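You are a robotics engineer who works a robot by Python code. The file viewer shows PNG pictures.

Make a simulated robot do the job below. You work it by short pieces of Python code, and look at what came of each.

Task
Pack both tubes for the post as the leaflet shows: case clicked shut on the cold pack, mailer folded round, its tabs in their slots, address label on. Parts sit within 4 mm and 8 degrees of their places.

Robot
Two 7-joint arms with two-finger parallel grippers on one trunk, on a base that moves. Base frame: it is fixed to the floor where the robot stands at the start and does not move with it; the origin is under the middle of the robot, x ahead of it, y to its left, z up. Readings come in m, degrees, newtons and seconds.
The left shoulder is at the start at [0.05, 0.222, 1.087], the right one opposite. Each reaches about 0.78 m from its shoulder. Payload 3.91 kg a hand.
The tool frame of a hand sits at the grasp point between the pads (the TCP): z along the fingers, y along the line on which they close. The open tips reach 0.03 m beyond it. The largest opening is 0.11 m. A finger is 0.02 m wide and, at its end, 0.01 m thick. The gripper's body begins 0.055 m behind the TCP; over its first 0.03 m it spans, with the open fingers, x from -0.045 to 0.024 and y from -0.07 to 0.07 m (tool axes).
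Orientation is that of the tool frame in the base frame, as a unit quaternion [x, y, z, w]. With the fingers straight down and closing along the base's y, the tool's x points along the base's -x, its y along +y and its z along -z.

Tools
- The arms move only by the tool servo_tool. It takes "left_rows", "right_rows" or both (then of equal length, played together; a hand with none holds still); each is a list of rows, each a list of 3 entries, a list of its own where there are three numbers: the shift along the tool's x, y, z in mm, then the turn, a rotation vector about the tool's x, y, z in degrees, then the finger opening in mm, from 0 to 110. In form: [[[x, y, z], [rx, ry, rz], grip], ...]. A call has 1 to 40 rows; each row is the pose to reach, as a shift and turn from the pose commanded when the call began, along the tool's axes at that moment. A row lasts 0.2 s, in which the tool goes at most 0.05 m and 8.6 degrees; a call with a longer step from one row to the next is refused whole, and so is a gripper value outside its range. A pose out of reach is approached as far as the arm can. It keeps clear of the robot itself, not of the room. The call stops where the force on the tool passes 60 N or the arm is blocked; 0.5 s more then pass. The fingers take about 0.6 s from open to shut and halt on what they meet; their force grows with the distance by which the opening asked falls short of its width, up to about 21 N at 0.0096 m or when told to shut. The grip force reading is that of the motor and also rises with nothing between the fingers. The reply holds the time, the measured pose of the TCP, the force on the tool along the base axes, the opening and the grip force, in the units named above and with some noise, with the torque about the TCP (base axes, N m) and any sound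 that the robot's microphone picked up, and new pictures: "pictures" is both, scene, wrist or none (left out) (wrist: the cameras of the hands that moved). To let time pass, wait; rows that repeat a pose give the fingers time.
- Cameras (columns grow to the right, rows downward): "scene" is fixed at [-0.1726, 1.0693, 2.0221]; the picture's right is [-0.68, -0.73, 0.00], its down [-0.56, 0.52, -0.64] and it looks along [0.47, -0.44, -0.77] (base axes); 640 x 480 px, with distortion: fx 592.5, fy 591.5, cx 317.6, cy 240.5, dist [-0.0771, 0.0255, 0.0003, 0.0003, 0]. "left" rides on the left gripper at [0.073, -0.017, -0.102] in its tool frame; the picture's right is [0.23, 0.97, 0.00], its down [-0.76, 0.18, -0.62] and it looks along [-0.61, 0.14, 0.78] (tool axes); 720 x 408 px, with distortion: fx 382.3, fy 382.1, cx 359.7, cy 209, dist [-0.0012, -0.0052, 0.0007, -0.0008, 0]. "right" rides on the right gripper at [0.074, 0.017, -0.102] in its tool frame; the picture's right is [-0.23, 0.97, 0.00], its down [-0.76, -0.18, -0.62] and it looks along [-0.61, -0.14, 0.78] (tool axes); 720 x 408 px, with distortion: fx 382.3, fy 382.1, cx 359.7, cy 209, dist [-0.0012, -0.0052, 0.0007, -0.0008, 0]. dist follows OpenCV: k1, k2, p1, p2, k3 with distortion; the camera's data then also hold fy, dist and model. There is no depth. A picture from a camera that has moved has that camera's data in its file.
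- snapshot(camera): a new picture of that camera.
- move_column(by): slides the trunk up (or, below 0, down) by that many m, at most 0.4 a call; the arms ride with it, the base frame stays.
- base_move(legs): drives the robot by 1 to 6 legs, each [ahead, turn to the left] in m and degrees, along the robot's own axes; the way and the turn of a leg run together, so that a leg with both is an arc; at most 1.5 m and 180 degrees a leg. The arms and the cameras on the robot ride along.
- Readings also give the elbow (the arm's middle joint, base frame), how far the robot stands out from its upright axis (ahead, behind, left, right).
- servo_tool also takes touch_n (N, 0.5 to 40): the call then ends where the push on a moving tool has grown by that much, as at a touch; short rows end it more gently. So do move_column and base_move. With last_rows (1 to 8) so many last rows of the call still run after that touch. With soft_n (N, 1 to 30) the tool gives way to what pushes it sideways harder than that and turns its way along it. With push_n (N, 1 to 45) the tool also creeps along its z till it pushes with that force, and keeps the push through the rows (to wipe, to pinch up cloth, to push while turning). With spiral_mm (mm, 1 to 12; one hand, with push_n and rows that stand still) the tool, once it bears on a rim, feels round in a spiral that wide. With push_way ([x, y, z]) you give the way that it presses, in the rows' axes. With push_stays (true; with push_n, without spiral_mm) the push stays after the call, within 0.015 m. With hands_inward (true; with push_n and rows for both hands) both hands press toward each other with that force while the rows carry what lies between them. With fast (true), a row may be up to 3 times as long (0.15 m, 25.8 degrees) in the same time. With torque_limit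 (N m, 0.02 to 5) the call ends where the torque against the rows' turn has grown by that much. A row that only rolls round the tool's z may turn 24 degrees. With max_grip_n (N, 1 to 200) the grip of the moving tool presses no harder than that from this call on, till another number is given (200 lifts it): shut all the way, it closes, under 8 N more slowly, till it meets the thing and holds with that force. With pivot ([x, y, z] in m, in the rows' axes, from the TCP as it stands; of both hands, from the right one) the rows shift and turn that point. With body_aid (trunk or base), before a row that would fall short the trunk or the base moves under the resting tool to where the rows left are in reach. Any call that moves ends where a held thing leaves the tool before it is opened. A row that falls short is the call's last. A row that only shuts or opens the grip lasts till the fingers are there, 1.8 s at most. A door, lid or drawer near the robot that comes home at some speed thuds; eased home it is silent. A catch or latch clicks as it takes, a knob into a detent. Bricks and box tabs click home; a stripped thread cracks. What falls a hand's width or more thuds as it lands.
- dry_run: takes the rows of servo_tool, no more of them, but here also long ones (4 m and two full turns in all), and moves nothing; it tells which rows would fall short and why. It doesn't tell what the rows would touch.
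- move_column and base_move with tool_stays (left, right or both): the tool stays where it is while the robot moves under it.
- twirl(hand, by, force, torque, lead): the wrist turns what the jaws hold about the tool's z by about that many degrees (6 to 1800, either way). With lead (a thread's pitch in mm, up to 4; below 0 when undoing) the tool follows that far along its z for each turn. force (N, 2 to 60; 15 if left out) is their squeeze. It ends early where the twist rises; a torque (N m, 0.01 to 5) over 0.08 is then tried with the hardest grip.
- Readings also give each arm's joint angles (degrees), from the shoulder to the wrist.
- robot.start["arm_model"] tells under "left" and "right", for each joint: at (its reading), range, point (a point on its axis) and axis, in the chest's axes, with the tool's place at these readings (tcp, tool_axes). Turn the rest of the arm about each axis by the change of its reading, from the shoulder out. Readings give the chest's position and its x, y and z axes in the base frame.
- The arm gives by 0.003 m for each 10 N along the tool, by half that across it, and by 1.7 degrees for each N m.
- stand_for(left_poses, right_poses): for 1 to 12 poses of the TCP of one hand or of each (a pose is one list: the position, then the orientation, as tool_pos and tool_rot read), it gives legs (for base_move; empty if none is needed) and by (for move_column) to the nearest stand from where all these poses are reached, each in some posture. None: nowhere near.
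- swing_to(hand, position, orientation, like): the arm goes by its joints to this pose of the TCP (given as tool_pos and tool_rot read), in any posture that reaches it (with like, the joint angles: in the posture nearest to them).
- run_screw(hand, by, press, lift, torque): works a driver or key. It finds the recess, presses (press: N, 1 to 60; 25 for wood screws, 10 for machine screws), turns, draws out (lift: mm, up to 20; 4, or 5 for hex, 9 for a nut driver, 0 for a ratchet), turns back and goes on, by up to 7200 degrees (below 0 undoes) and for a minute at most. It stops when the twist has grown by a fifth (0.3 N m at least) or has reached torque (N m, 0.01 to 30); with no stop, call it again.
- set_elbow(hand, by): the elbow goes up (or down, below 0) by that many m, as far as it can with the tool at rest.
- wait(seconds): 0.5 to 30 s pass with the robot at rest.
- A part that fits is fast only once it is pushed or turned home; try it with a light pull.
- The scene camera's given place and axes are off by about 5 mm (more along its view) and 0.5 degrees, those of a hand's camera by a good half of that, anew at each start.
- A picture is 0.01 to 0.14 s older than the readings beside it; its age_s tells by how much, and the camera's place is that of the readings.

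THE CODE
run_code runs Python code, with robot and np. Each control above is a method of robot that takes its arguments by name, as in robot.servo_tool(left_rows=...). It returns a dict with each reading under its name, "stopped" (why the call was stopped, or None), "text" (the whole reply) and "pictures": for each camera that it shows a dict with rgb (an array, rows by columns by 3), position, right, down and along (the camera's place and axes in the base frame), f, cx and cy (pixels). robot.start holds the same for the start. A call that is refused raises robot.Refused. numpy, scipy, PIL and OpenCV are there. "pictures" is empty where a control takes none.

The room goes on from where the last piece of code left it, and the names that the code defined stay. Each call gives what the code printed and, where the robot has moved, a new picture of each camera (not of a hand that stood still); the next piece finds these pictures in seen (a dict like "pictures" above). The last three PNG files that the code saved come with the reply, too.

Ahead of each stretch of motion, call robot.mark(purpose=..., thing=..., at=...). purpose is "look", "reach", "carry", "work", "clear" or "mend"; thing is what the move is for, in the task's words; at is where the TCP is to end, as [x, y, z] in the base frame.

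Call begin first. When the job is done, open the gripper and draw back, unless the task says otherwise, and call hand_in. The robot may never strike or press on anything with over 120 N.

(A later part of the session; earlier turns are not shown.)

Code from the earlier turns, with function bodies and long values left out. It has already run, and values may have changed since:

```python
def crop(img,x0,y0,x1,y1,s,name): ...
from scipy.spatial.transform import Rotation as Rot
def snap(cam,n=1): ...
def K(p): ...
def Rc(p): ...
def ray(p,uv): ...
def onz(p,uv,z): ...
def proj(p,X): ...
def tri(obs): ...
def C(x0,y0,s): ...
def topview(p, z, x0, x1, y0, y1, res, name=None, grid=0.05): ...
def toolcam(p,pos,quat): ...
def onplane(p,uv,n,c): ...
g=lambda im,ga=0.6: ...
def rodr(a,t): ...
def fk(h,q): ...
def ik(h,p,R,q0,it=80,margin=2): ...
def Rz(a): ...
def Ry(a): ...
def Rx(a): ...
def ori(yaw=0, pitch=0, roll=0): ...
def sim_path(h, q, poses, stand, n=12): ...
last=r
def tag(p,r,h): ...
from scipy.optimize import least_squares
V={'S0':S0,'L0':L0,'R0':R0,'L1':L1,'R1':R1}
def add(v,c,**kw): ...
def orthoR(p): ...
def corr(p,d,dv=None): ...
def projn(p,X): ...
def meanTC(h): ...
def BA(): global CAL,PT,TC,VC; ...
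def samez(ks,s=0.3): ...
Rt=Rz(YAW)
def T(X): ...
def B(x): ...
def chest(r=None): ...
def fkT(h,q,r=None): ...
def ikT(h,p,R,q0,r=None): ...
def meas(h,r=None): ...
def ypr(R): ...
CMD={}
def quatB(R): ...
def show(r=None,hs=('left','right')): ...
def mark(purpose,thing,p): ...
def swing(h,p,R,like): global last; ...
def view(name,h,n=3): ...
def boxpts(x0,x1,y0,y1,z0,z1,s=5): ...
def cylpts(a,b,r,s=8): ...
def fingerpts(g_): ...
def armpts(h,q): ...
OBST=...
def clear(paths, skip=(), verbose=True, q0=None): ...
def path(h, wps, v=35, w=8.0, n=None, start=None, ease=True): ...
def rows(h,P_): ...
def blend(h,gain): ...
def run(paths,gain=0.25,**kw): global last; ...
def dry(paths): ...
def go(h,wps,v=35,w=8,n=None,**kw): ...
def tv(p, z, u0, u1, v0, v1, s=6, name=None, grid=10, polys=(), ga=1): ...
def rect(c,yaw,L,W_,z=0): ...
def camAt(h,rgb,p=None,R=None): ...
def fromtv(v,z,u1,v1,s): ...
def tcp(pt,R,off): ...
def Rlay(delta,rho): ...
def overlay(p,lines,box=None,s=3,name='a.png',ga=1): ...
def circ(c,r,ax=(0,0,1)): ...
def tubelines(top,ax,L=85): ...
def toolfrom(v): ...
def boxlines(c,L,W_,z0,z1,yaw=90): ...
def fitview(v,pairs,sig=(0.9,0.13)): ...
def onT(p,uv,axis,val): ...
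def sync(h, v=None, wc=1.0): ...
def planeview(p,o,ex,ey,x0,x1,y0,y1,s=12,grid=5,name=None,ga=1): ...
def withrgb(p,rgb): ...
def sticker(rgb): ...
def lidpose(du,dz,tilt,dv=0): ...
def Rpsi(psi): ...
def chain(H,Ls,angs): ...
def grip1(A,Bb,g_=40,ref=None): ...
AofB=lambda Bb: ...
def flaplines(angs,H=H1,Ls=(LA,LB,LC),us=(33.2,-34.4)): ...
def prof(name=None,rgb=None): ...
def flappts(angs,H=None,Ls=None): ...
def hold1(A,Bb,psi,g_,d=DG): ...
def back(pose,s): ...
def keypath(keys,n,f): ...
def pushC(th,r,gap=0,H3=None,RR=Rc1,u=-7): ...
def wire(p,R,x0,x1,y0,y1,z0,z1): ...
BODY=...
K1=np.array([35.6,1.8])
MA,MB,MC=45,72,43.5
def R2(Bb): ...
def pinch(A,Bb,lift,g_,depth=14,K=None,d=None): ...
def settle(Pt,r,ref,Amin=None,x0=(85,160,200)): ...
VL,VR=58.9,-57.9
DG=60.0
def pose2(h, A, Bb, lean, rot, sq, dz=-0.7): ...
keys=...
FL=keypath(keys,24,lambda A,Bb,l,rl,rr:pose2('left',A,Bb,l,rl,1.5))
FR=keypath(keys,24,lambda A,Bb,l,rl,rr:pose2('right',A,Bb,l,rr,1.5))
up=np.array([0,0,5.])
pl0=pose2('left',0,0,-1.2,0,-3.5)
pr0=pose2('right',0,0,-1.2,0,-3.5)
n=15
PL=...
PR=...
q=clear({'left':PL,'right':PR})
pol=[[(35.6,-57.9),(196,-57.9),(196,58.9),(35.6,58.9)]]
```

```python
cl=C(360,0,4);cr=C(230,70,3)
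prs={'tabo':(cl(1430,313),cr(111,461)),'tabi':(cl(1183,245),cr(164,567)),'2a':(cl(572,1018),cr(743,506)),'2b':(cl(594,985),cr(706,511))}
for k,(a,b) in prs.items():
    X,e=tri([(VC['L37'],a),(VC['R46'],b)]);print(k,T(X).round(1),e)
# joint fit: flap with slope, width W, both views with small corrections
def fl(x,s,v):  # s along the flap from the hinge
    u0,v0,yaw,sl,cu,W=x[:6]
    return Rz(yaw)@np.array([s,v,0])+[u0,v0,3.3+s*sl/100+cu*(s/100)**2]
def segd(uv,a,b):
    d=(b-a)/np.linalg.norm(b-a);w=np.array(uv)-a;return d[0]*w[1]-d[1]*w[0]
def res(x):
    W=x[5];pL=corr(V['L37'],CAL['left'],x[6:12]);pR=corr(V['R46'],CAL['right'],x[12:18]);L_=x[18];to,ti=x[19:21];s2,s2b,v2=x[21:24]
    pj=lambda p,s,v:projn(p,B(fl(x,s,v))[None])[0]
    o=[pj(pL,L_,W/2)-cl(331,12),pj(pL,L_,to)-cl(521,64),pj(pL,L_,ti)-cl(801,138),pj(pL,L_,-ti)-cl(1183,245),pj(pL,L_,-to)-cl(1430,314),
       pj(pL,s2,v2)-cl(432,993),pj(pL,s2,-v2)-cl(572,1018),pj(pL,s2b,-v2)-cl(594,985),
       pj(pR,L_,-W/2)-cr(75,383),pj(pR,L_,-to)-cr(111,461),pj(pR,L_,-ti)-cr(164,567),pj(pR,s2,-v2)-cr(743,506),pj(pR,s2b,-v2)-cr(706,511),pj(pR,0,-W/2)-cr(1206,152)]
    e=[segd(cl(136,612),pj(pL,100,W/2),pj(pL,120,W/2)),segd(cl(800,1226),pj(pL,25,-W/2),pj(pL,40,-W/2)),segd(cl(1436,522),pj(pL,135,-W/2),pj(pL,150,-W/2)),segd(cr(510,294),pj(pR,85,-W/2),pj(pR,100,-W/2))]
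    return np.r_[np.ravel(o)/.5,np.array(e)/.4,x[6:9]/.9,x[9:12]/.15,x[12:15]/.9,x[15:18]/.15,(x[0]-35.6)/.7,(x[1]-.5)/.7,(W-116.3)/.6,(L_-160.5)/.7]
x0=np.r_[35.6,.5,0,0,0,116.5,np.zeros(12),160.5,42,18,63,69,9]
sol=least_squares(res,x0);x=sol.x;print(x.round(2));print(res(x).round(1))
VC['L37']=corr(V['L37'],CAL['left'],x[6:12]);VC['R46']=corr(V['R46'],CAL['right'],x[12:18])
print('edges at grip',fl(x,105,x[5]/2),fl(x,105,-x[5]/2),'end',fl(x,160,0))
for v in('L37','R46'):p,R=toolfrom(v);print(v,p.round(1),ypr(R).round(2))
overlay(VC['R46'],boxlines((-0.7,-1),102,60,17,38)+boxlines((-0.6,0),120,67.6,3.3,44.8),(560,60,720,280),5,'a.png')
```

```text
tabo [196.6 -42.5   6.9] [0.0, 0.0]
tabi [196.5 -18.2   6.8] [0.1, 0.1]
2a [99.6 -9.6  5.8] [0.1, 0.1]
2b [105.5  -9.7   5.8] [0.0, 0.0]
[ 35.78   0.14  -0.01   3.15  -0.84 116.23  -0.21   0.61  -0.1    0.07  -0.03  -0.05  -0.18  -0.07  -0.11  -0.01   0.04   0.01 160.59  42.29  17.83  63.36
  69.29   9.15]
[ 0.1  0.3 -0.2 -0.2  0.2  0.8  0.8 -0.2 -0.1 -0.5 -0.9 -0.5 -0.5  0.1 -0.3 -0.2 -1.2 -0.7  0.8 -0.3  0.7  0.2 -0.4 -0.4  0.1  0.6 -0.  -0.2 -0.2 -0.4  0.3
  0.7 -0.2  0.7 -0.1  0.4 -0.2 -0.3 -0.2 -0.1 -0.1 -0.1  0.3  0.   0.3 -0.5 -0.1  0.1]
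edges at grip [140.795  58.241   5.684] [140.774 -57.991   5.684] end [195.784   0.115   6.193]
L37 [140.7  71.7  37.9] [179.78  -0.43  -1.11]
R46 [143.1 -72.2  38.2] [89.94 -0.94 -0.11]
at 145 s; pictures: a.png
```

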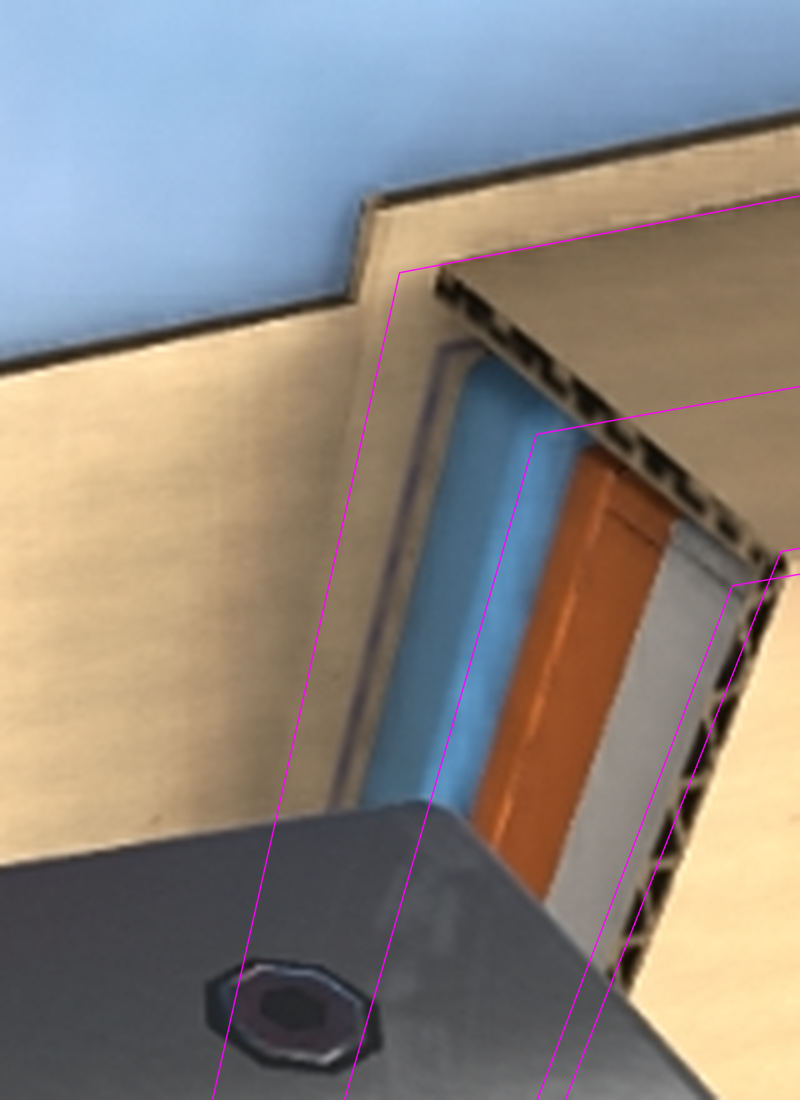

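```python
VL,VR=58.24,-58.0
K1=np.array([35.8,1.8])
PSI=1.6
def pose2(h,A,Bb,lean,sq,hh=1.9):
    # the card's lower corner rolls from the finger's far edge on to the middle of its tip edge
    b=np.radians(Bb);t=np.array([np.cos(b),np.sin(b)]);nrm=np.array([np.sin(b),-np.cos(b)])
    P_=chain(K1,[MA,DG],[A,Bb])[-1]+1.5*nrm
    if Bb<np.degrees(np.arctan2(hh,10)):P_=P_+np.hypot(10,hh)*t-[10,hh]
    if h=='left':R0=ori(180);R=Rx(-lean)@Rz(-PSI)@R0;s=1;v=VL-sq
    else:R0=ori(90);R=Rx(lean)@Rz(PSI)@R0;s=-1;v=VR+sq
    return (tcp([P_[0],v,P_[1]],R,R0.T@np.array([0,-s*10,-30.])),R,0)
sync('left','L37');sync('right','R46')
pl=pose2('left',1.3,1.3,0,-2);pr=pose2('right',1.3,1.3,0,-2);print(pl[0],pr[0])
P2={}
for h,p in(('left',pl),('right',pr)):
    t_=p[0].copy();t_[2]=30.0
    P2[h]=path(h,[(t_,p[1],0)],n=3)+[(t_,p[1],0)]*2
run(P2,gain=0)
view('L38','left');view('R47','right')
print(toolfrom('L38')[0],toolfrom('R47')[0])
```

```text
sync left [140.6  71.9  37.2] [179.94  -0.26  -1.14]
sync right [142.3 -71.3  36.9] [89.94 -1.   -0.06]
[141.263  70.236  31.013] [141.263 -69.996  31.013]
left meas-cmd [-0.4 -0.7  1.2] [ 0.22 -0.13  0.12]
right meas-cmd [-1.7  1.2  0.8] [ 0.    0.   -0.03]
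t 145.8 stopped None chest [-344.  -22.  227.]
left [140.8  69.5  31.2] [178.5  -0.1  -0.2] fk [142.   70.3  30.4] F [-0.2  0.5  0.9] M [0.01 0.06 0.02] open 0.0 16.8 q [ 114.   14. -127.   83.  -61.   65.   51.]
right [139.6 -68.8  30.8] [91.6 -0.   0. ] fk [140.4 -68.9  29.7] F [-0.5  0.6 -0.2] M [-0.   -0.02  0.02] open 0.0 16.5 q [ 89.  22. -90.  85.  90. -89. -26.]
left_mean force : [-0.72, 0.63, 1.1]
right_mean force : [0.12, -0.2, -0.18]
left joints allow a turn about the tool's z of : [230.0, -130.0]
right joints allow a turn about the tool's z of : [190.0, -140.0]
[141.637  69.441  30.241] [140.921 -69.83   31.497]
at 146 s; pictures: scene, right, left
```

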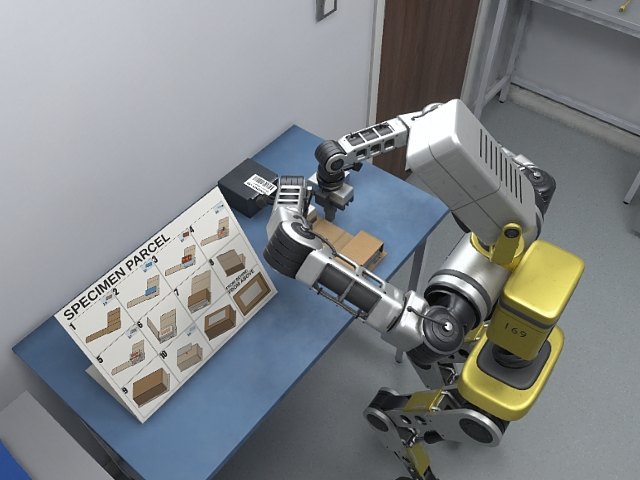

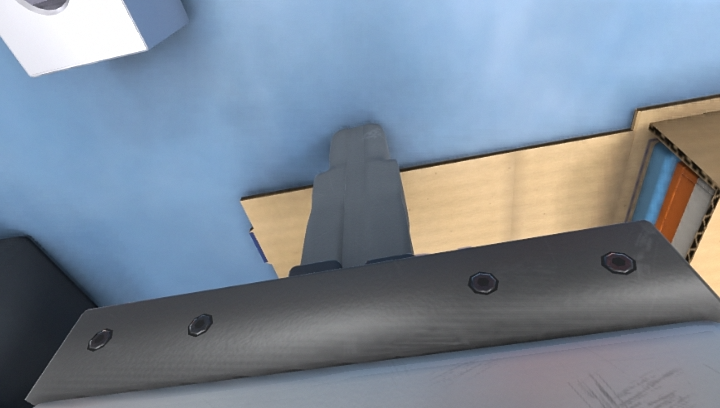

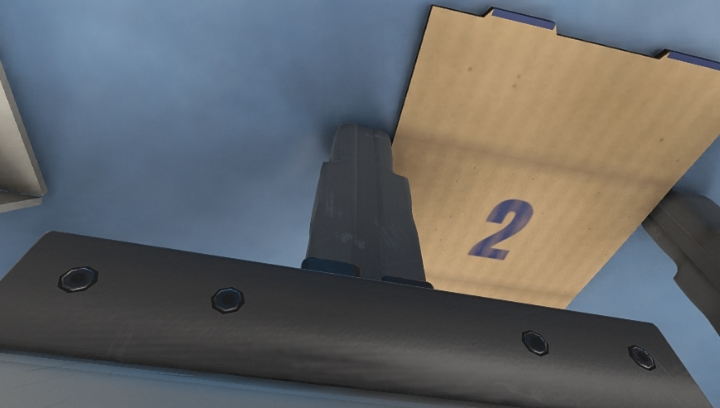

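```python
CMD['right'][0]=CMD['right'][0]+np.array([-0.5,0.4,0.4]);CMD['left'][0]=CMD['left'][0]+np.array([0,-0.3,0])
P2={}
for h in('left','right'):
    p=pose2(h,1.3,1.3,0.7,1.1)
    P2[h]=path(h,[p],n=2)+[p]*3
run(P2,gain=0)
def mf(h):return (np.array(last[h+'_mean force'])@Rt).round(1)
print(mf('left'),mf('right'))
```

```text
left meas-cmd [0.9 0.1 0.2] [0.47 0.02 0.35]
right meas-cmd [-1.3  0.8 -0.2] [-0.36  0.3  -0.03]
t 146.9 stopped None chest [-343.  -22.  227.]
left [142.2  67.6  31.1] [178.7   0.    0.2] fk [142.5  68.4  30.1] F [0.3 3.8 0.6] M [0.09 0.03 0.01] open 0.0 17.1 q [ 114.   14. -127.   83.  -60.   65.   51.]
right [140.  -66.5  30.7] [91.6  0.4  0.3] fk [140.5 -67.2  30.1] F [-0.5 -2.7  0.1] M [-0.05 -0.01 -0.04] open 0.0 17.0 q [ 89.  22. -90.  85.  90. -89. -26.]
left_mean force : [-0.53, 2.35, 0.78]
right_mean force : [0.13, -1.6, -0.23]
left joints allow a turn about the tool's z of : [230.0, -130.0]
right joints allow a turn about the tool's z of : [190.0, -140.0]
[-0.2  2.4  0.8] [-0.1 -1.6 -0.2]
at 147 s; pictures: scene
```

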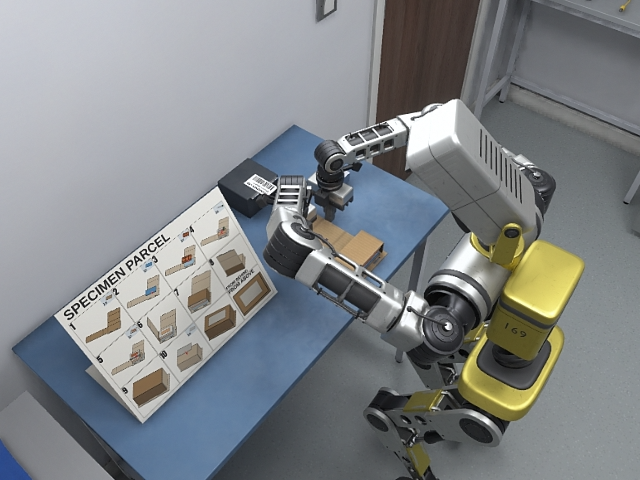

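```python
keys=[(1.3,1.3,0.8,2.4),(1.6,1.6,1.0,2.7),(3,3.2,2.4,2.7),(5.5,6.2,4.8,2.7),(9,11,8,2.7),(13,17.5,10.5,2.7),(17,24,12,2.7),(20,29,13,2.7),(21,31,13.3,2.7),(21,31,13.3,2.7),(21,31,13.3,2.7)]
P2={h:[pose2(h,*k) for k in keys] for h in('left','right')}
clear(P2)
mark('work','mailer flap 2',pose2('left',84,165,14,2.7)[0])
run(P2,gain=0);print(mf('left'),mf('right'))
view('L39','left');view('R48','right')
def flaplines(A,Bb,Cc,K=None):
    P_=chain(K1 if K is None else K,[MA,MB,MC],[A,Bb,Cc])
    return [[(p[0],v,p[1]) for p in P_] for v in(VL,VR)]+[[(p[0],VL,p[1]),(p[0],VR,p[1])] for p in P_]
overlay(VC['L39'],flaplines(21,31,31),None,2,'a.png',0.7);overlay(VC['R48'],flaplines(21,31,31),None,2,'b.png')
```

```text
{'l -ikerr': (-0.1, 6), 'l fing/table': (3.2, 0), 'l body/leaflet': (49.7, 6), 'r -ikerr': (-0.1, 6), 'r fing/table': (3.2, 0), 'hands': (31.5, 0)} {'left': [116.0, 25.0, -121.0, 90.0, -56.0, 62.0, 47.0], 'right': [89.0, 31.0, -83.0, 92.0, 95.0, -85.0, -27.0]}
left meas-cmd [-1.1  2.5 -1.2] [ 0.28  0.08 -0.08]
right meas-cmd [-1.4 -0.8 -0.4] [-0.54 -0.18  0.09]
t 149.2 stopped None chest [-343.  -22.  227.]
left [129.1  74.6  73.2] [178.4  -0.3  13. ] fk [130.8  74.1  72.8] F [ 0.4  4.1 -1. ] M [ 0.1   0.02 -0.04] open 0.0 16.8 q [ 116.   25. -121.   90.  -56.   62.   47.]
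right [128.9 -72.7  74. ] [91.8 12.8 -0.5] fk [129.8 -73.   72.5] F [ 0.1 -4.6 -0.2] M [-0.17 -0.01 -0.01] open 0.0 16.4 q [ 90.  31. -84.  93.  96. -84. -27.]
left_mean force : [-0.44, 3.32, 0.45]
right_mean force : [0.69, -3.47, -0.68]
left joints allow a turn about the tool's z of : [220.0, -140.0]
right joints allow a turn about the tool's z of : [200.0, -140.0]
[0.  3.3 0.4] [ 0.2 -3.5 -0.7]
at 149 s; pictures: scene, right, left, a.png, b.png
```

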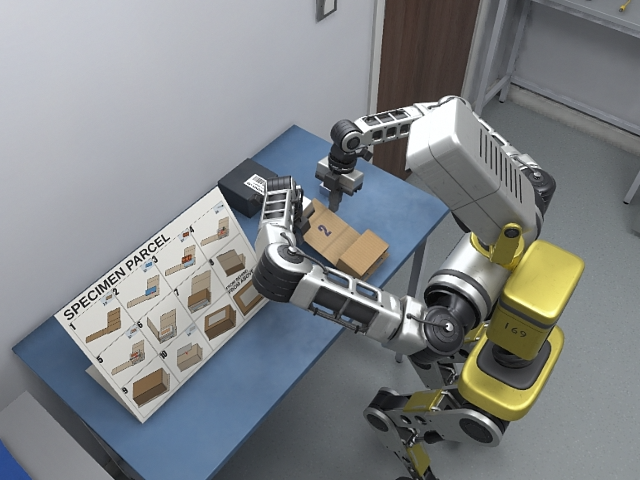

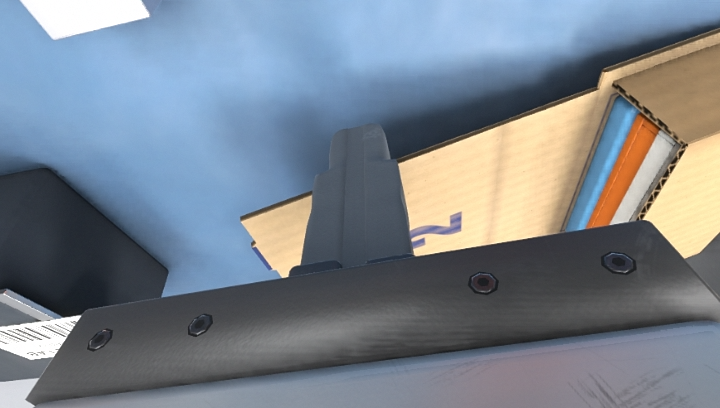

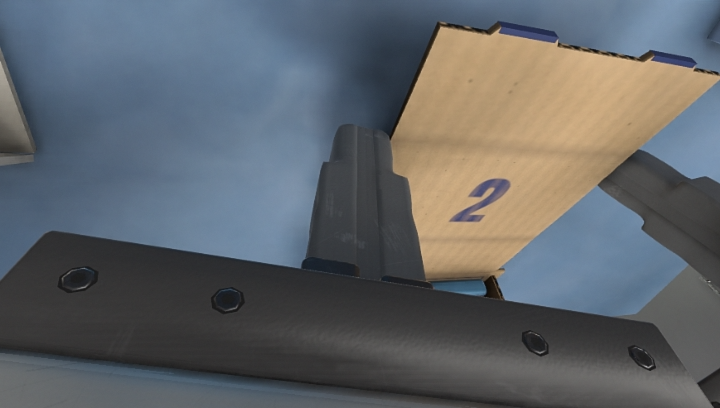

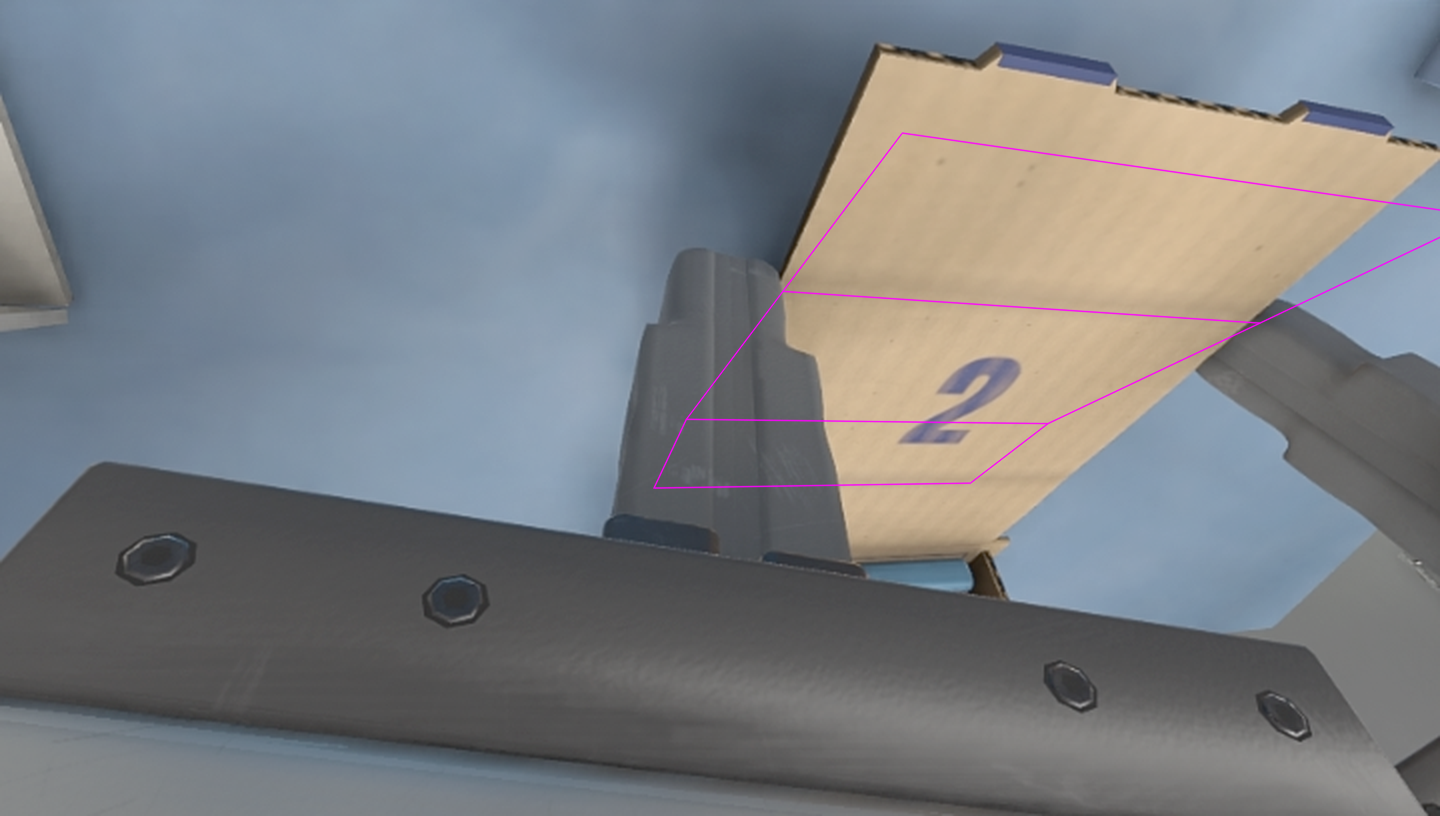

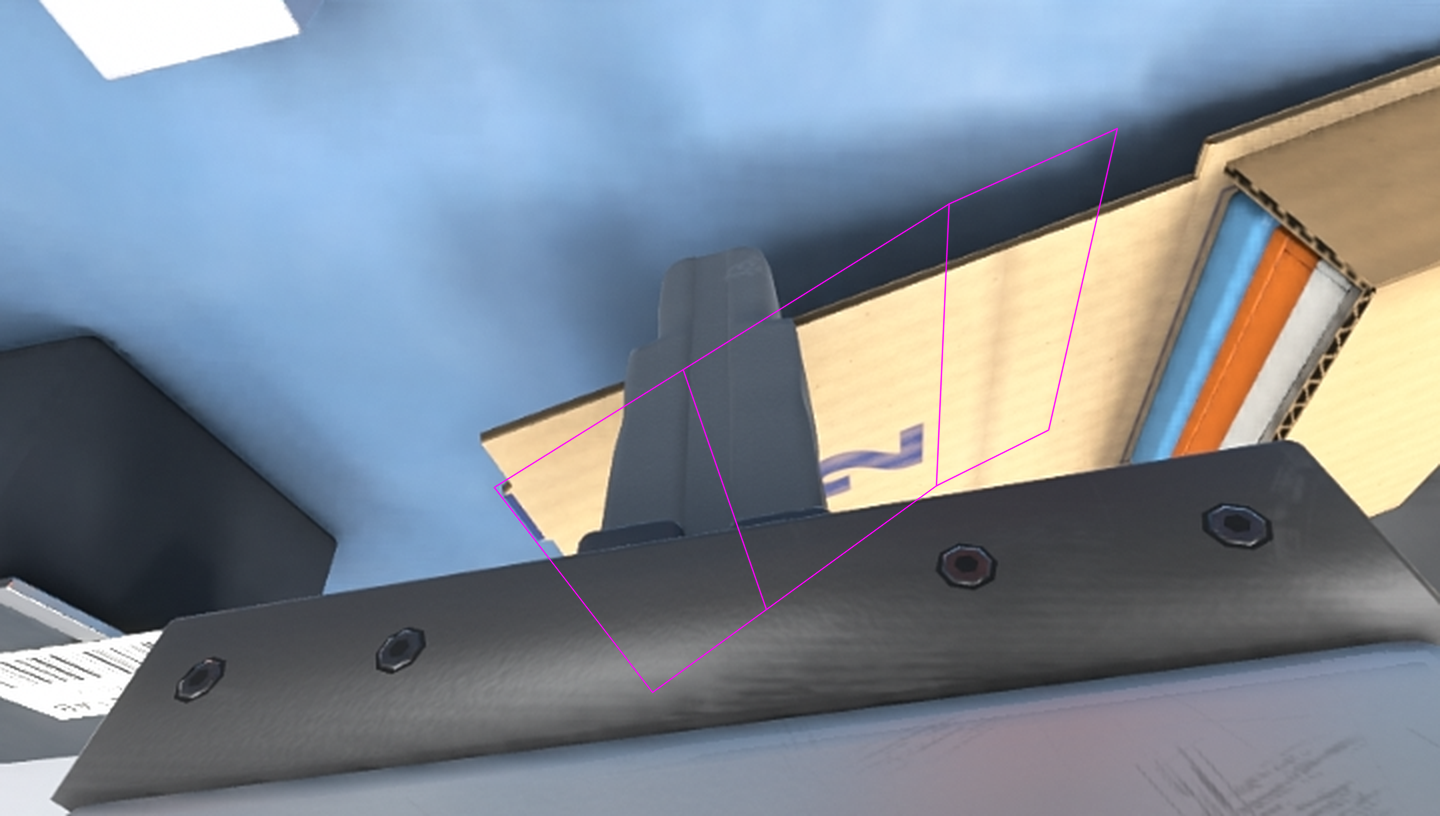

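```python
crop(V['R48']['rgb'],480,10,720,250,5,'a.png')
for k,uv in {'end':(481,437),'cr2':(1012,243),'hinge':(1197,181),'x':(800,323),'x2':(620,392)}.items():
    print(k,onT(VC['R48'],C(0,0,2)(*uv),1,VR).round(1))
for k,uv in {'bc':(1208,143),'be':(1436,62)}.items():
    print(k,onT(VC['R48'],C(0,0,2)(*uv),1,-66).round(1))
s=snap('scene',4);crop(s['rgb'],270,170,420,300,8,'b.png')
crop(g(V['L39']['rgb'],.7),320,90,520,310,5,'c.png')
```

```text
end [181.7 -58.   64.3]
cr2 [ 68.6 -58.   34.5]
hinge [ 28.  -58.   25.3]
x [114.7 -58.   47.4]
x2 [152.7 -58.   58.3]
bc [ 27.4 -66.   23.8]
be [-23.5 -66.   10.7]
at 149 s; pictures: a.png, b.png, c.png
```

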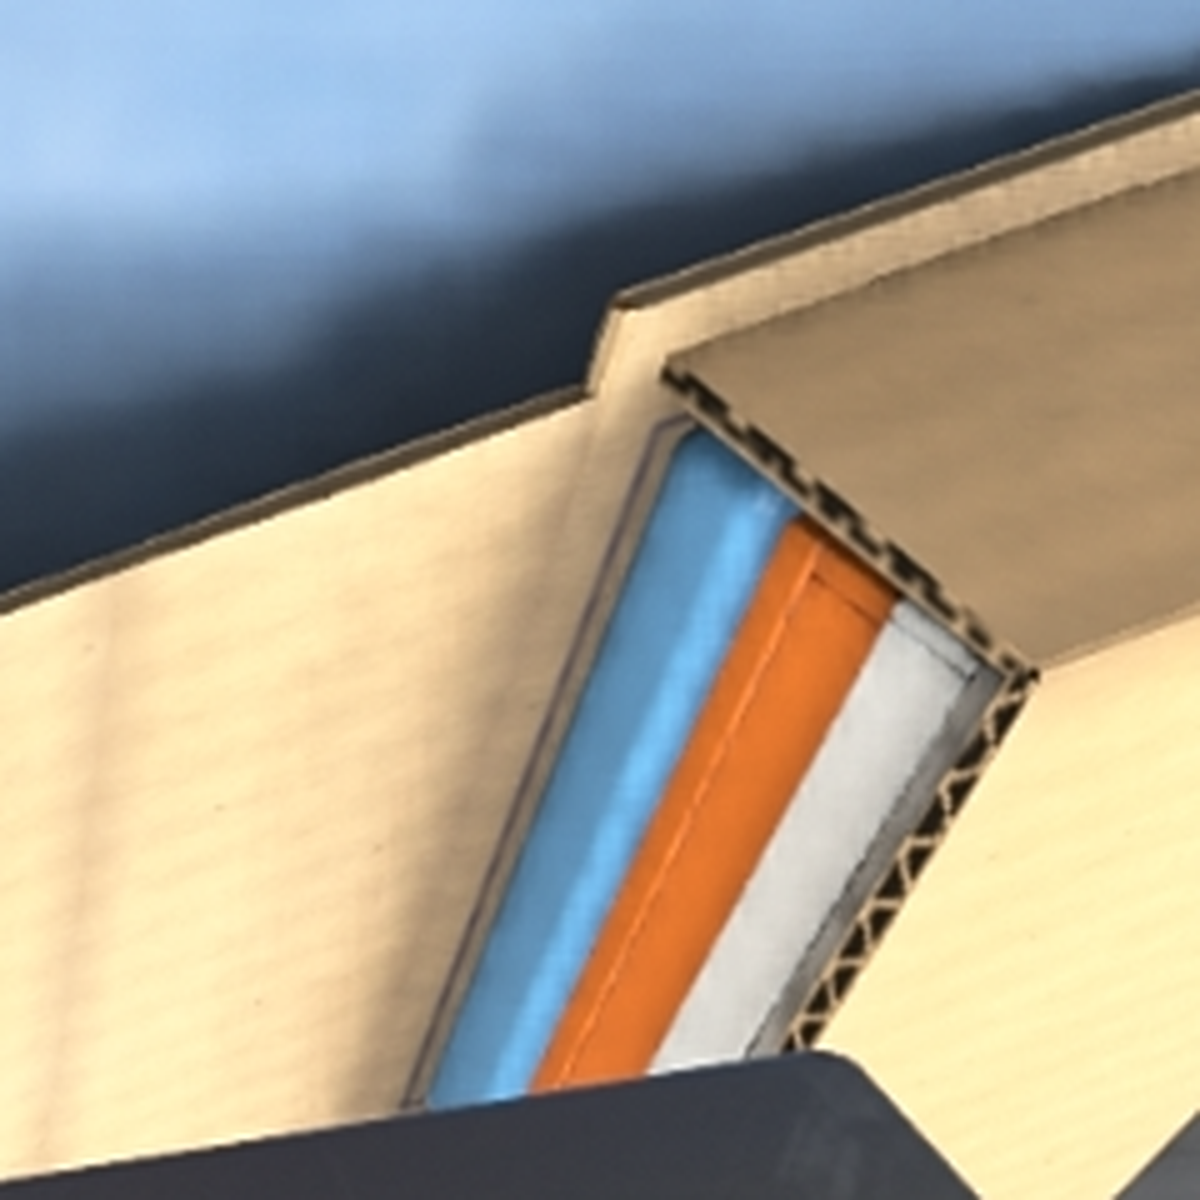

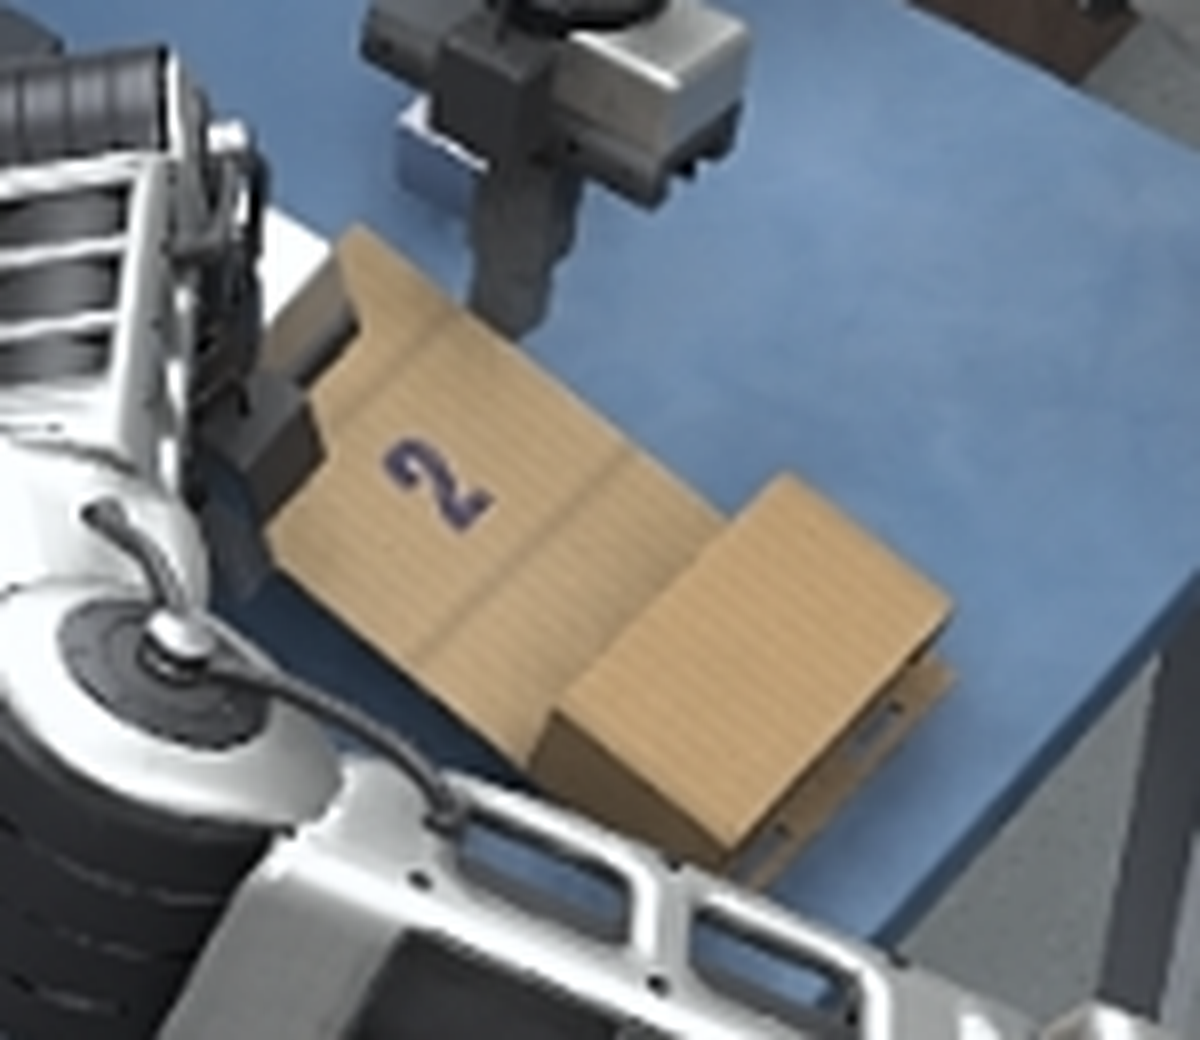

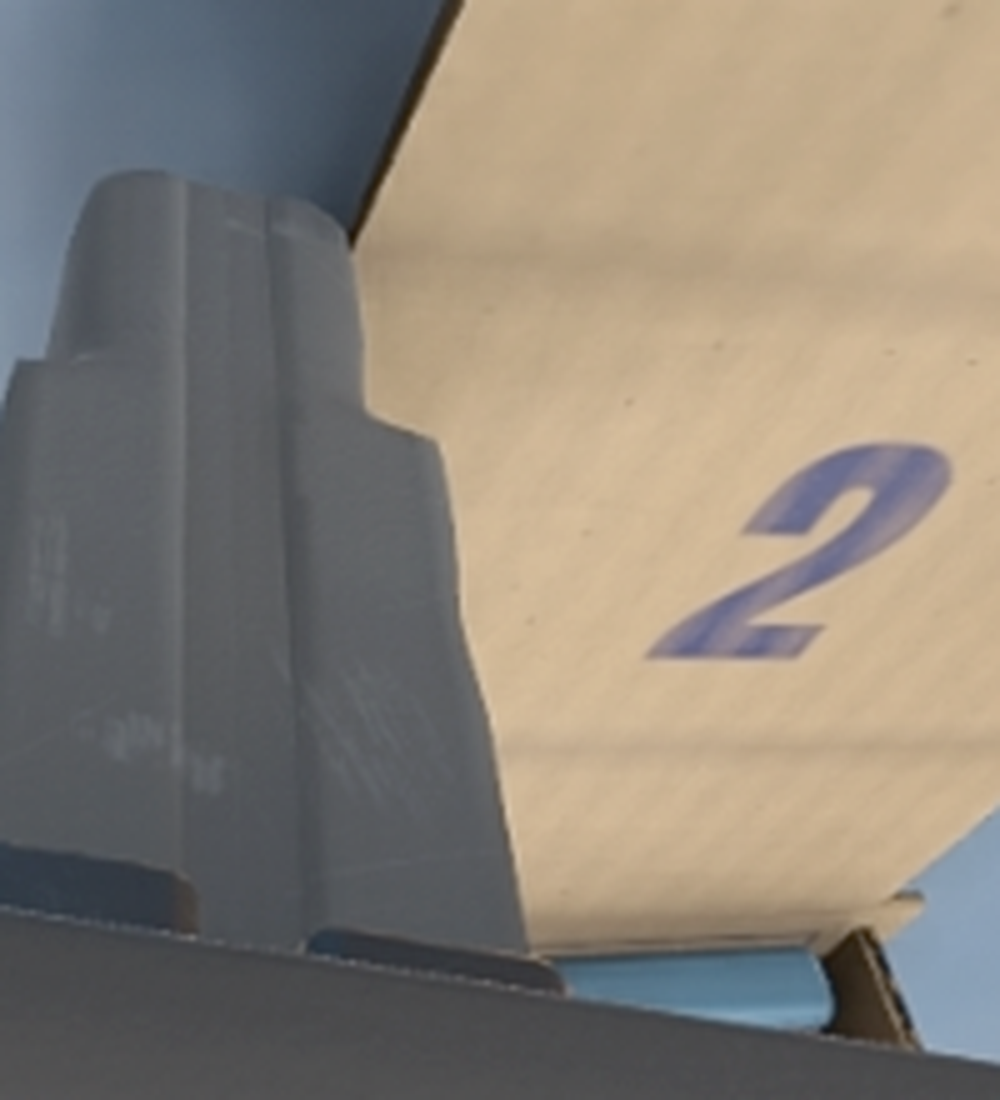

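```python
xf=x.copy()
c2=C(0,0,2);c5=C(480,10,5);cc=C(320,90,5)
W=xf[5];L_,to,ti,s2,s2b,v2=xf[18:24]
obsL=[(fl(xf,L_,W/2),c2(881,53)),(fl(xf,L_,to),c2(979,70)),(fl(xf,L_,ti),c2(1115,95)),(fl(xf,L_,-ti),c2(1283,124)),(fl(xf,L_,-to),c2(1389,144)),(fl(xf,L_,-W/2),c2(1436,152)),
      (fl(xf,s2,v2),cc(645,660)),(fl(xf,s2,-v2),cc(799,659)),(fl(xf,0,-W/2),cc(888,897))]
obsR=[(fl(xf,L_,-W/2),c2(480,443)),(fl(xf,L_,-to),c2(513,490)),(fl(xf,s2,-v2),c2(923,423)),(fl(xf,s2b,-v2),c2(901,432)),(fl(xf,0,-W/2),c5(598,397))]
def res2(y):
    pL=corr(V['L39'],CAL['left'],y[6:12]);pR=corr(V['R48'],CAL['right'],y[12:18]);R=Rot.from_rotvec(np.radians(y[3:6])).as_matrix()
    tf=lambda X:(np.array(X)-[-44.4,0,0.3])@R.T+[-44.4,0,0.3]+y[:3]
    o=np.r_[(projn(pL,B(tf([a for a,_ in obsL])))-[b for _,b in obsL]).ravel(),(projn(pR,B(tf([a for a,_ in obsR])))-[b for _,b in obsR]).ravel()]
    return np.r_[o/.7,y[6:9]/.9,y[9:12]/.15,y[12:15]/.9,y[15:18]/.15,y[2]/.5]
sol=least_squares(res2,np.r_[-6,0,0,0,-13,0,np.zeros(12)]);y=sol.x;print(y.round(2));print(res2(y).round(1))
VC['L39']=corr(V['L39'],CAL['left'],y[6:12]);VC['R48']=corr(V['R48'],CAL['right'],y[12:18])
RM=Rot.from_rotvec(np.radians(y[3:6])).as_matrix();tM=y[:3].copy()
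tf=lambda X:(np.array(X)-[-44.4,0,0.3])@RM.T+[-44.4,0,0.3]+tM
for v,s_ in(('L39',1),('R48',-1)):
    p,R=toolfrom(v);print(v,p.round(1),ypr(R).round(2),'cmd',CMD[V[v]['h']][0].round(1))
    R0=ori(180) if s_==1 else ori(90)
    for du in(-10,0,10):print('  tip',(p+R@R0.T@np.array([du,-s_*10,-30.])).round(1))
    for s in(95,105,115):print('  card lower',tf(fl(xf,s,s_*W/2)-[0,0,3]).round(1))
overlay(VC['R48'],[tf(l) for l in boxlines((-0.7,-1),102,60,17,38)+boxlines((-0.6,0),120,67.6,3.3,44.8)],(540,40,720,260),5,'a.png')
```

```text
[ -5.56  -0.86   0.13  -0.27 -13.85   0.15  -0.5    0.84   0.6   -0.01  -0.06  -0.03   0.5   -0.84  -1.04  -0.11   0.03  -0.06]
[ 0.5  1.1 -0.   0.8 -0.6 -0.4  0.3 -0.  -3.8 -1.5  4.7  0.4  0.  -1.5  0.  -1.  -2.4  2.   0.4  1.2 -0.7 -2.3 -0.2  0.7  0.3  0.1 -0.  -0.3 -0.6  0.9  0.7
 -0.  -0.4 -0.2  0.6 -0.9 -1.2 -0.7  0.2 -0.4  0.3]
L39 [130.6  73.9  74.2] [178.38  -0.31  13.05] cmd [130.3  72.2  74.4]
  tip [120.3  57.7  47.2]
  tip [130.3  57.4  47.2]
  tip [140.3  57.1  47.3]
  card lower [119.5  58.   44.3]
  card lower [129.2  58.   46.8]
  card lower [138.8  58.   49.3]
R48 [129.5 -73.8  72.4] [91.69 12.49 -0.36] cmd [130.3 -71.9  74.4]
  tip [119.2 -57.8  45.2]
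  tip [129.2 -57.6  45.2]
  tip [139.2 -57.3  45.3]
  card lower [119.7 -58.3  44.8]
  card lower [129.4 -58.2  47.4]
  card lower [139.  -58.2  49.9]
at 149 s; pictures: a.png
```

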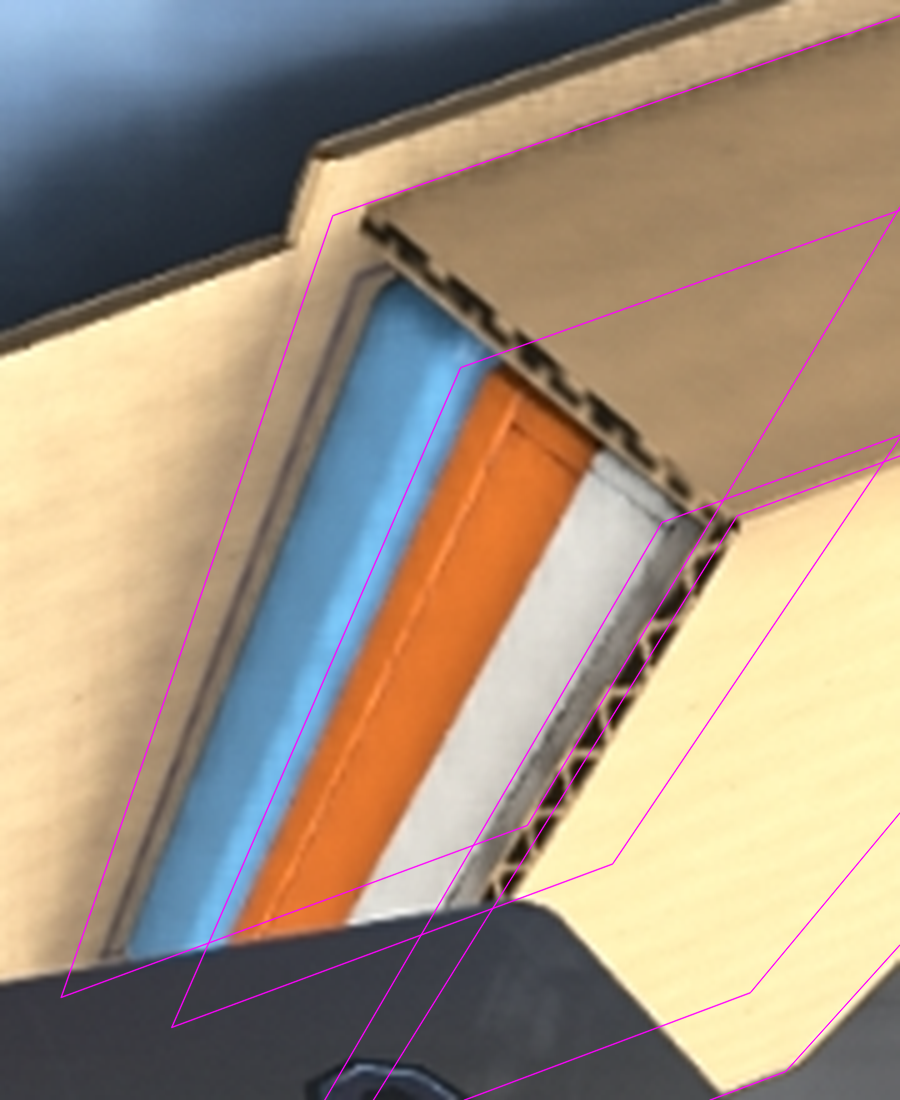

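```python
Rcard=Ry(-14.6)
def RL(lean,psi,phi):return Rcard@Rx(-lean)@Rz(-psi)@Ry(-phi)@ori(180)
e=Rot.from_matrix(Rcard.T@CMD['left'][1]@ori(180).T).as_euler('XZY',degrees=True);k0=[-e[0],-e[1],-e[2]];print(k0)
offL=lambda du,h_:ori(180).T@np.array([du,-10,-30.+h_])
def walk(keys,n):
    p,R,_=CMD['left'];p=p.copy()
    c=Rcard@[1,0,0];X0=p+R@offL(0,0)      # the card's lower corner line (in commanded terms)
    ks=keypath(np.array(keys,float),n*20,lambda *a:a);out=[]
    for i,k in enumerate(ks):
        Rn=RL(*k);du=10 if k[1]>0 else -10
        a=R@offL(du,1)-R@offL(du,0);E=p+R@offL(du,0)
        s_=np.linalg.lstsq(np.c_[a,-c],X0-E,rcond=None)[0];h_=s_[0]
        o=offL(du,h_) if h_>0 else offL(0,0)
        p=p+R@o-Rn@o;R=Rn;out.append((p.copy(),R,0,du,h_))
    return out
wk=walk([k0,(17,3.5,-11),(36,3.5,20),(42,-3,21),(55,-3,21)],14)
idx=(np.cumsum([.5]+[1]*11+[.8,.6])/12.9*len(wk)).round().astype(int)-1
WL=[wk[i][:3] for i in idx]
for i in idx:print(wk[i][0].round(1),wk[i][3],round(wk[i][4],1))
pe,Re,_=WL[-1];dirin=Rcard@Rx(-55)@np.array([0,0,-1.])
WL+=[(pe+dirin*d,Re,0) for d in(3,6,8)]
print('axis',-Re[:,2],'x',Re[:,0])
OBST['stack']=tf(boxpts(-34.4,33.2,-60,60,3,44.8,3))
q=clear({'left':WL});dry({'left':WL})
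print(np.diff([w[0] for w in WL],axis=0).round(1)[:3],[round(np.degrees(Rot.from_matrix(b[1]@a[1].T).magnitude()),1) for a,b in zip([CMD['left']]+WL,WL)])
```

```text
[np.float64(13.278387980689228), np.float64(-1.7733499979507497), np.float64(-14.20701735196375)]
[130.3  72.7  74.1] 10 2.4
[129.6  74.2  72.6] 10 2.4
[127.9  75.3  70.8] 10 2.4
[125.9  76.1  68.6] 10 2.4
[123.8  76.7  66.1] 10 2.4
[122.   77.   63.5] 10 2.4
[120.6  77.3  60.8] 10 2.4
[119.7  77.5  58.5] 10 2.4
[119.4  77.8  56.7] 10 2.4
[118.4  77.7  55.3] -10 9.9
[118.7  78.5  53.6] -10 9.9
[119.1  79.1  51.9] -10 9.9
[119.5  79.5  50.5] -10 9.9
[119.7  79.7  49.5] -10 9.9
axis [-0.485  0.754  0.443] x [0.86  0.322 0.395]
{'l -ikerr': (-0.2, 4), 'l fing/table': (22.2, 16), 'l body/table': (17.3, 16), 'l body/leaflet': (1.1, 14), 'l body/stack': (44.9, 9)} {'left': [97.0, 53.0, -119.0, 116.0, -132.0, 5.0, 101.0]}
every row is in reach
[[-0.7  1.5 -1.4]
 [-1.6  1.1 -1.8]
 [-2.   0.9 -2.2]] [np.float64(3.3), np.float64(5.0), np.float64(4.9), np.float64(5.9), np.float64(6.3), np.float64(5.9), np.float64(5.6), np.float64(4.7), np.float64(3.6), np.float64(6.8), np.float64(4.4), np.float64(4.4), np.float64(3.5), np.float64(2.5), np.float64(0.0), np.float64(0.0), np.float64(0.0)]
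at 149 s; pictures: scene
```

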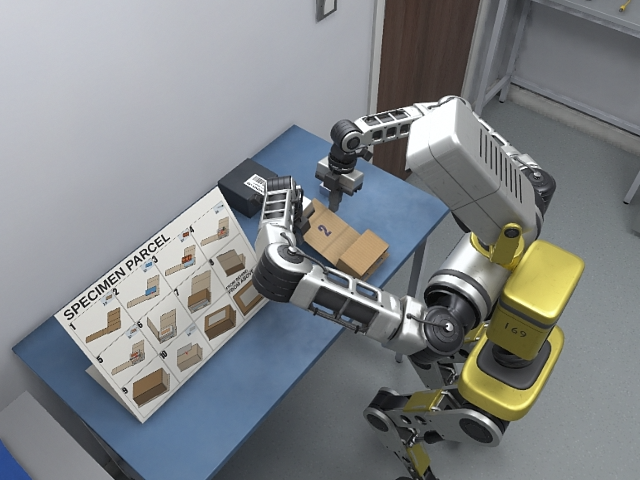

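```python
def RR_(lean,psi,phi):return Rcard@Rx(lean)@Rz(psi)@Ry(-phi)@ori(90)
e=Rot.from_matrix(Rcard.T@CMD['right'][1]@ori(90).T).as_euler('XZY',degrees=True);k0=[e[0],e[1],-e[2]];print(k0)
offR=lambda du,h_:ori(90).T@np.array([du,10,-30.+h_])
def walkR(keys,n):
    p,R,_=CMD['right'];p=p.copy()
    c=Rcard@[1,0,0];X0=p+R@offR(0,0.6)
    ks=keypath(np.array(keys,float),n*20,lambda *a:a);out=[]
    for i,k in enumerate(ks):
        Rn=RR_(*k);du=10 if k[1]>0 else -10
        a=R@offR(du,1)-R@offR(du,0);E=p+R@offR(du,0)
        h_=np.linalg.lstsq(np.c_[a,-c],X0-E,rcond=None)[0][0]
        o=offR(du,h_) if h_>0 else offR(-2,0)
        p=p+R@o-Rn@o;R=Rn;out.append((p.copy(),R,0,du,h_))
    return out
for lean,phi in((55,0),(55,10),(55,20),(52,20),(58,20),(55,30)):
    wk=walkR([k0,(17,3.5,-11),(36,3.5,phi-1),(42,-3,phi),(lean,-3,phi)],14)
    WR=[wk[i][:3] for i in idx];pe,Re,_=WR[-1];dirin=Rcard@Rx(lean)@np.array([0,0,-1.])
    WR+=[(pe+dirin*d,Re,0) for d in(3,6,8)]
    print(lean,phi,'h',round(wk[-1][4],1),'axis',(-Re[:,2]).round(2));q=clear({'right':WR})
pts=BODY['right'];m=pts[:,0]>50;print(pts[m].min(0),pts[m].max(0))
s=snap('scene',4);crop(s['rgb'],280,110,400,230,8,'b.png')
overlay(withrgb(VC['S0'],s['rgb']),[ (np.array(l)@CMD['right'][1].T+CMD['right'][0]) for l in boxlines(((pts[m].min(0)[0]+pts[m].max(0)[0])/2,(pts[m].min(0)[1]+pts[m].max(0)[1])/2),np.ptp(pts[m][:,0]),np.ptp(pts[m][:,1]),pts[m].min(0)[2],pts[m].max(0)[2],0)],(280,110,400,230),8,'a.png')
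```

```text
[np.float64(13.278387980689228), np.float64(-1.7733499979507497), np.float64(-14.20701735196375)]
55 0 h 2.9 axis [-0.14 -0.82  0.56]
{'r -ikerr': (-0.2, 0), 'r fing/table': (26.1, 16), 'r body/table': (17.1, 16), 'r body/rack': (44.8, 16)} {'right': [65.0, 51.0, -71.0, 104.0, 107.0, -44.0, -55.0]}
55 10 h 6.4 axis [-0.31 -0.8   0.51]
{'r -ikerr': (-0.2, 0), 'r fing/table': (24.3, 16), 'r body/table': (7.2, 16)} {'right': [66.0, 54.0, -77.0, 112.0, 91.0, -31.0, -40.0]}
55 20 h 10.2 axis [-0.47 -0.76  0.45]
{'r -ikerr': (-0.1, 12), 'r fing/table': (22.8, 16), 'r body/table': (-4.0, 16), 'r body/stack': (35.1, 9)} {'right': [66.0, 56.0, -81.0, 119.0, 58.0, -24.0, -9.0]}
52 20 h 10.1 axis [-0.48 -0.73  0.49]
{'r -ikerr': (-0.1, 14), 'r fing/table': (22.6, 16), 'r body/table': (2.6, 16), 'r body/stack': (35.1, 9)} {'right': [66.0, 55.0, -81.0, 120.0, 55.0, -29.0, -7.0]}
58 20 h 10.2 axis [-0.46 -0.79  0.41]
{'r -ikerr': (-0.1, 15), 'r fing/table': (23.0, 16), 'r body/table': (-10.6, 16), 'r body/stack': (35.2, 8)} {'right': [65.0, 56.0, -82.0, 118.0, 61.0, -20.0, -12.0]}
55 30 h 14.4 axis [-0.61 -0.69  0.38]
{'r -ikerr': (-0.1, 5), 'r fing/table': (21.4, 16), 'r body/table': (-16.5, 16), 'r body/stack': (21.2, 10)} {'right': [57.0, 55.0, -77.0, 124.0, 23.0, -29.0, 19.0]}
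[  62.    0. -130.] [ 98.  38. -92.]
at 149 s; pictures: b.png, a.png
```

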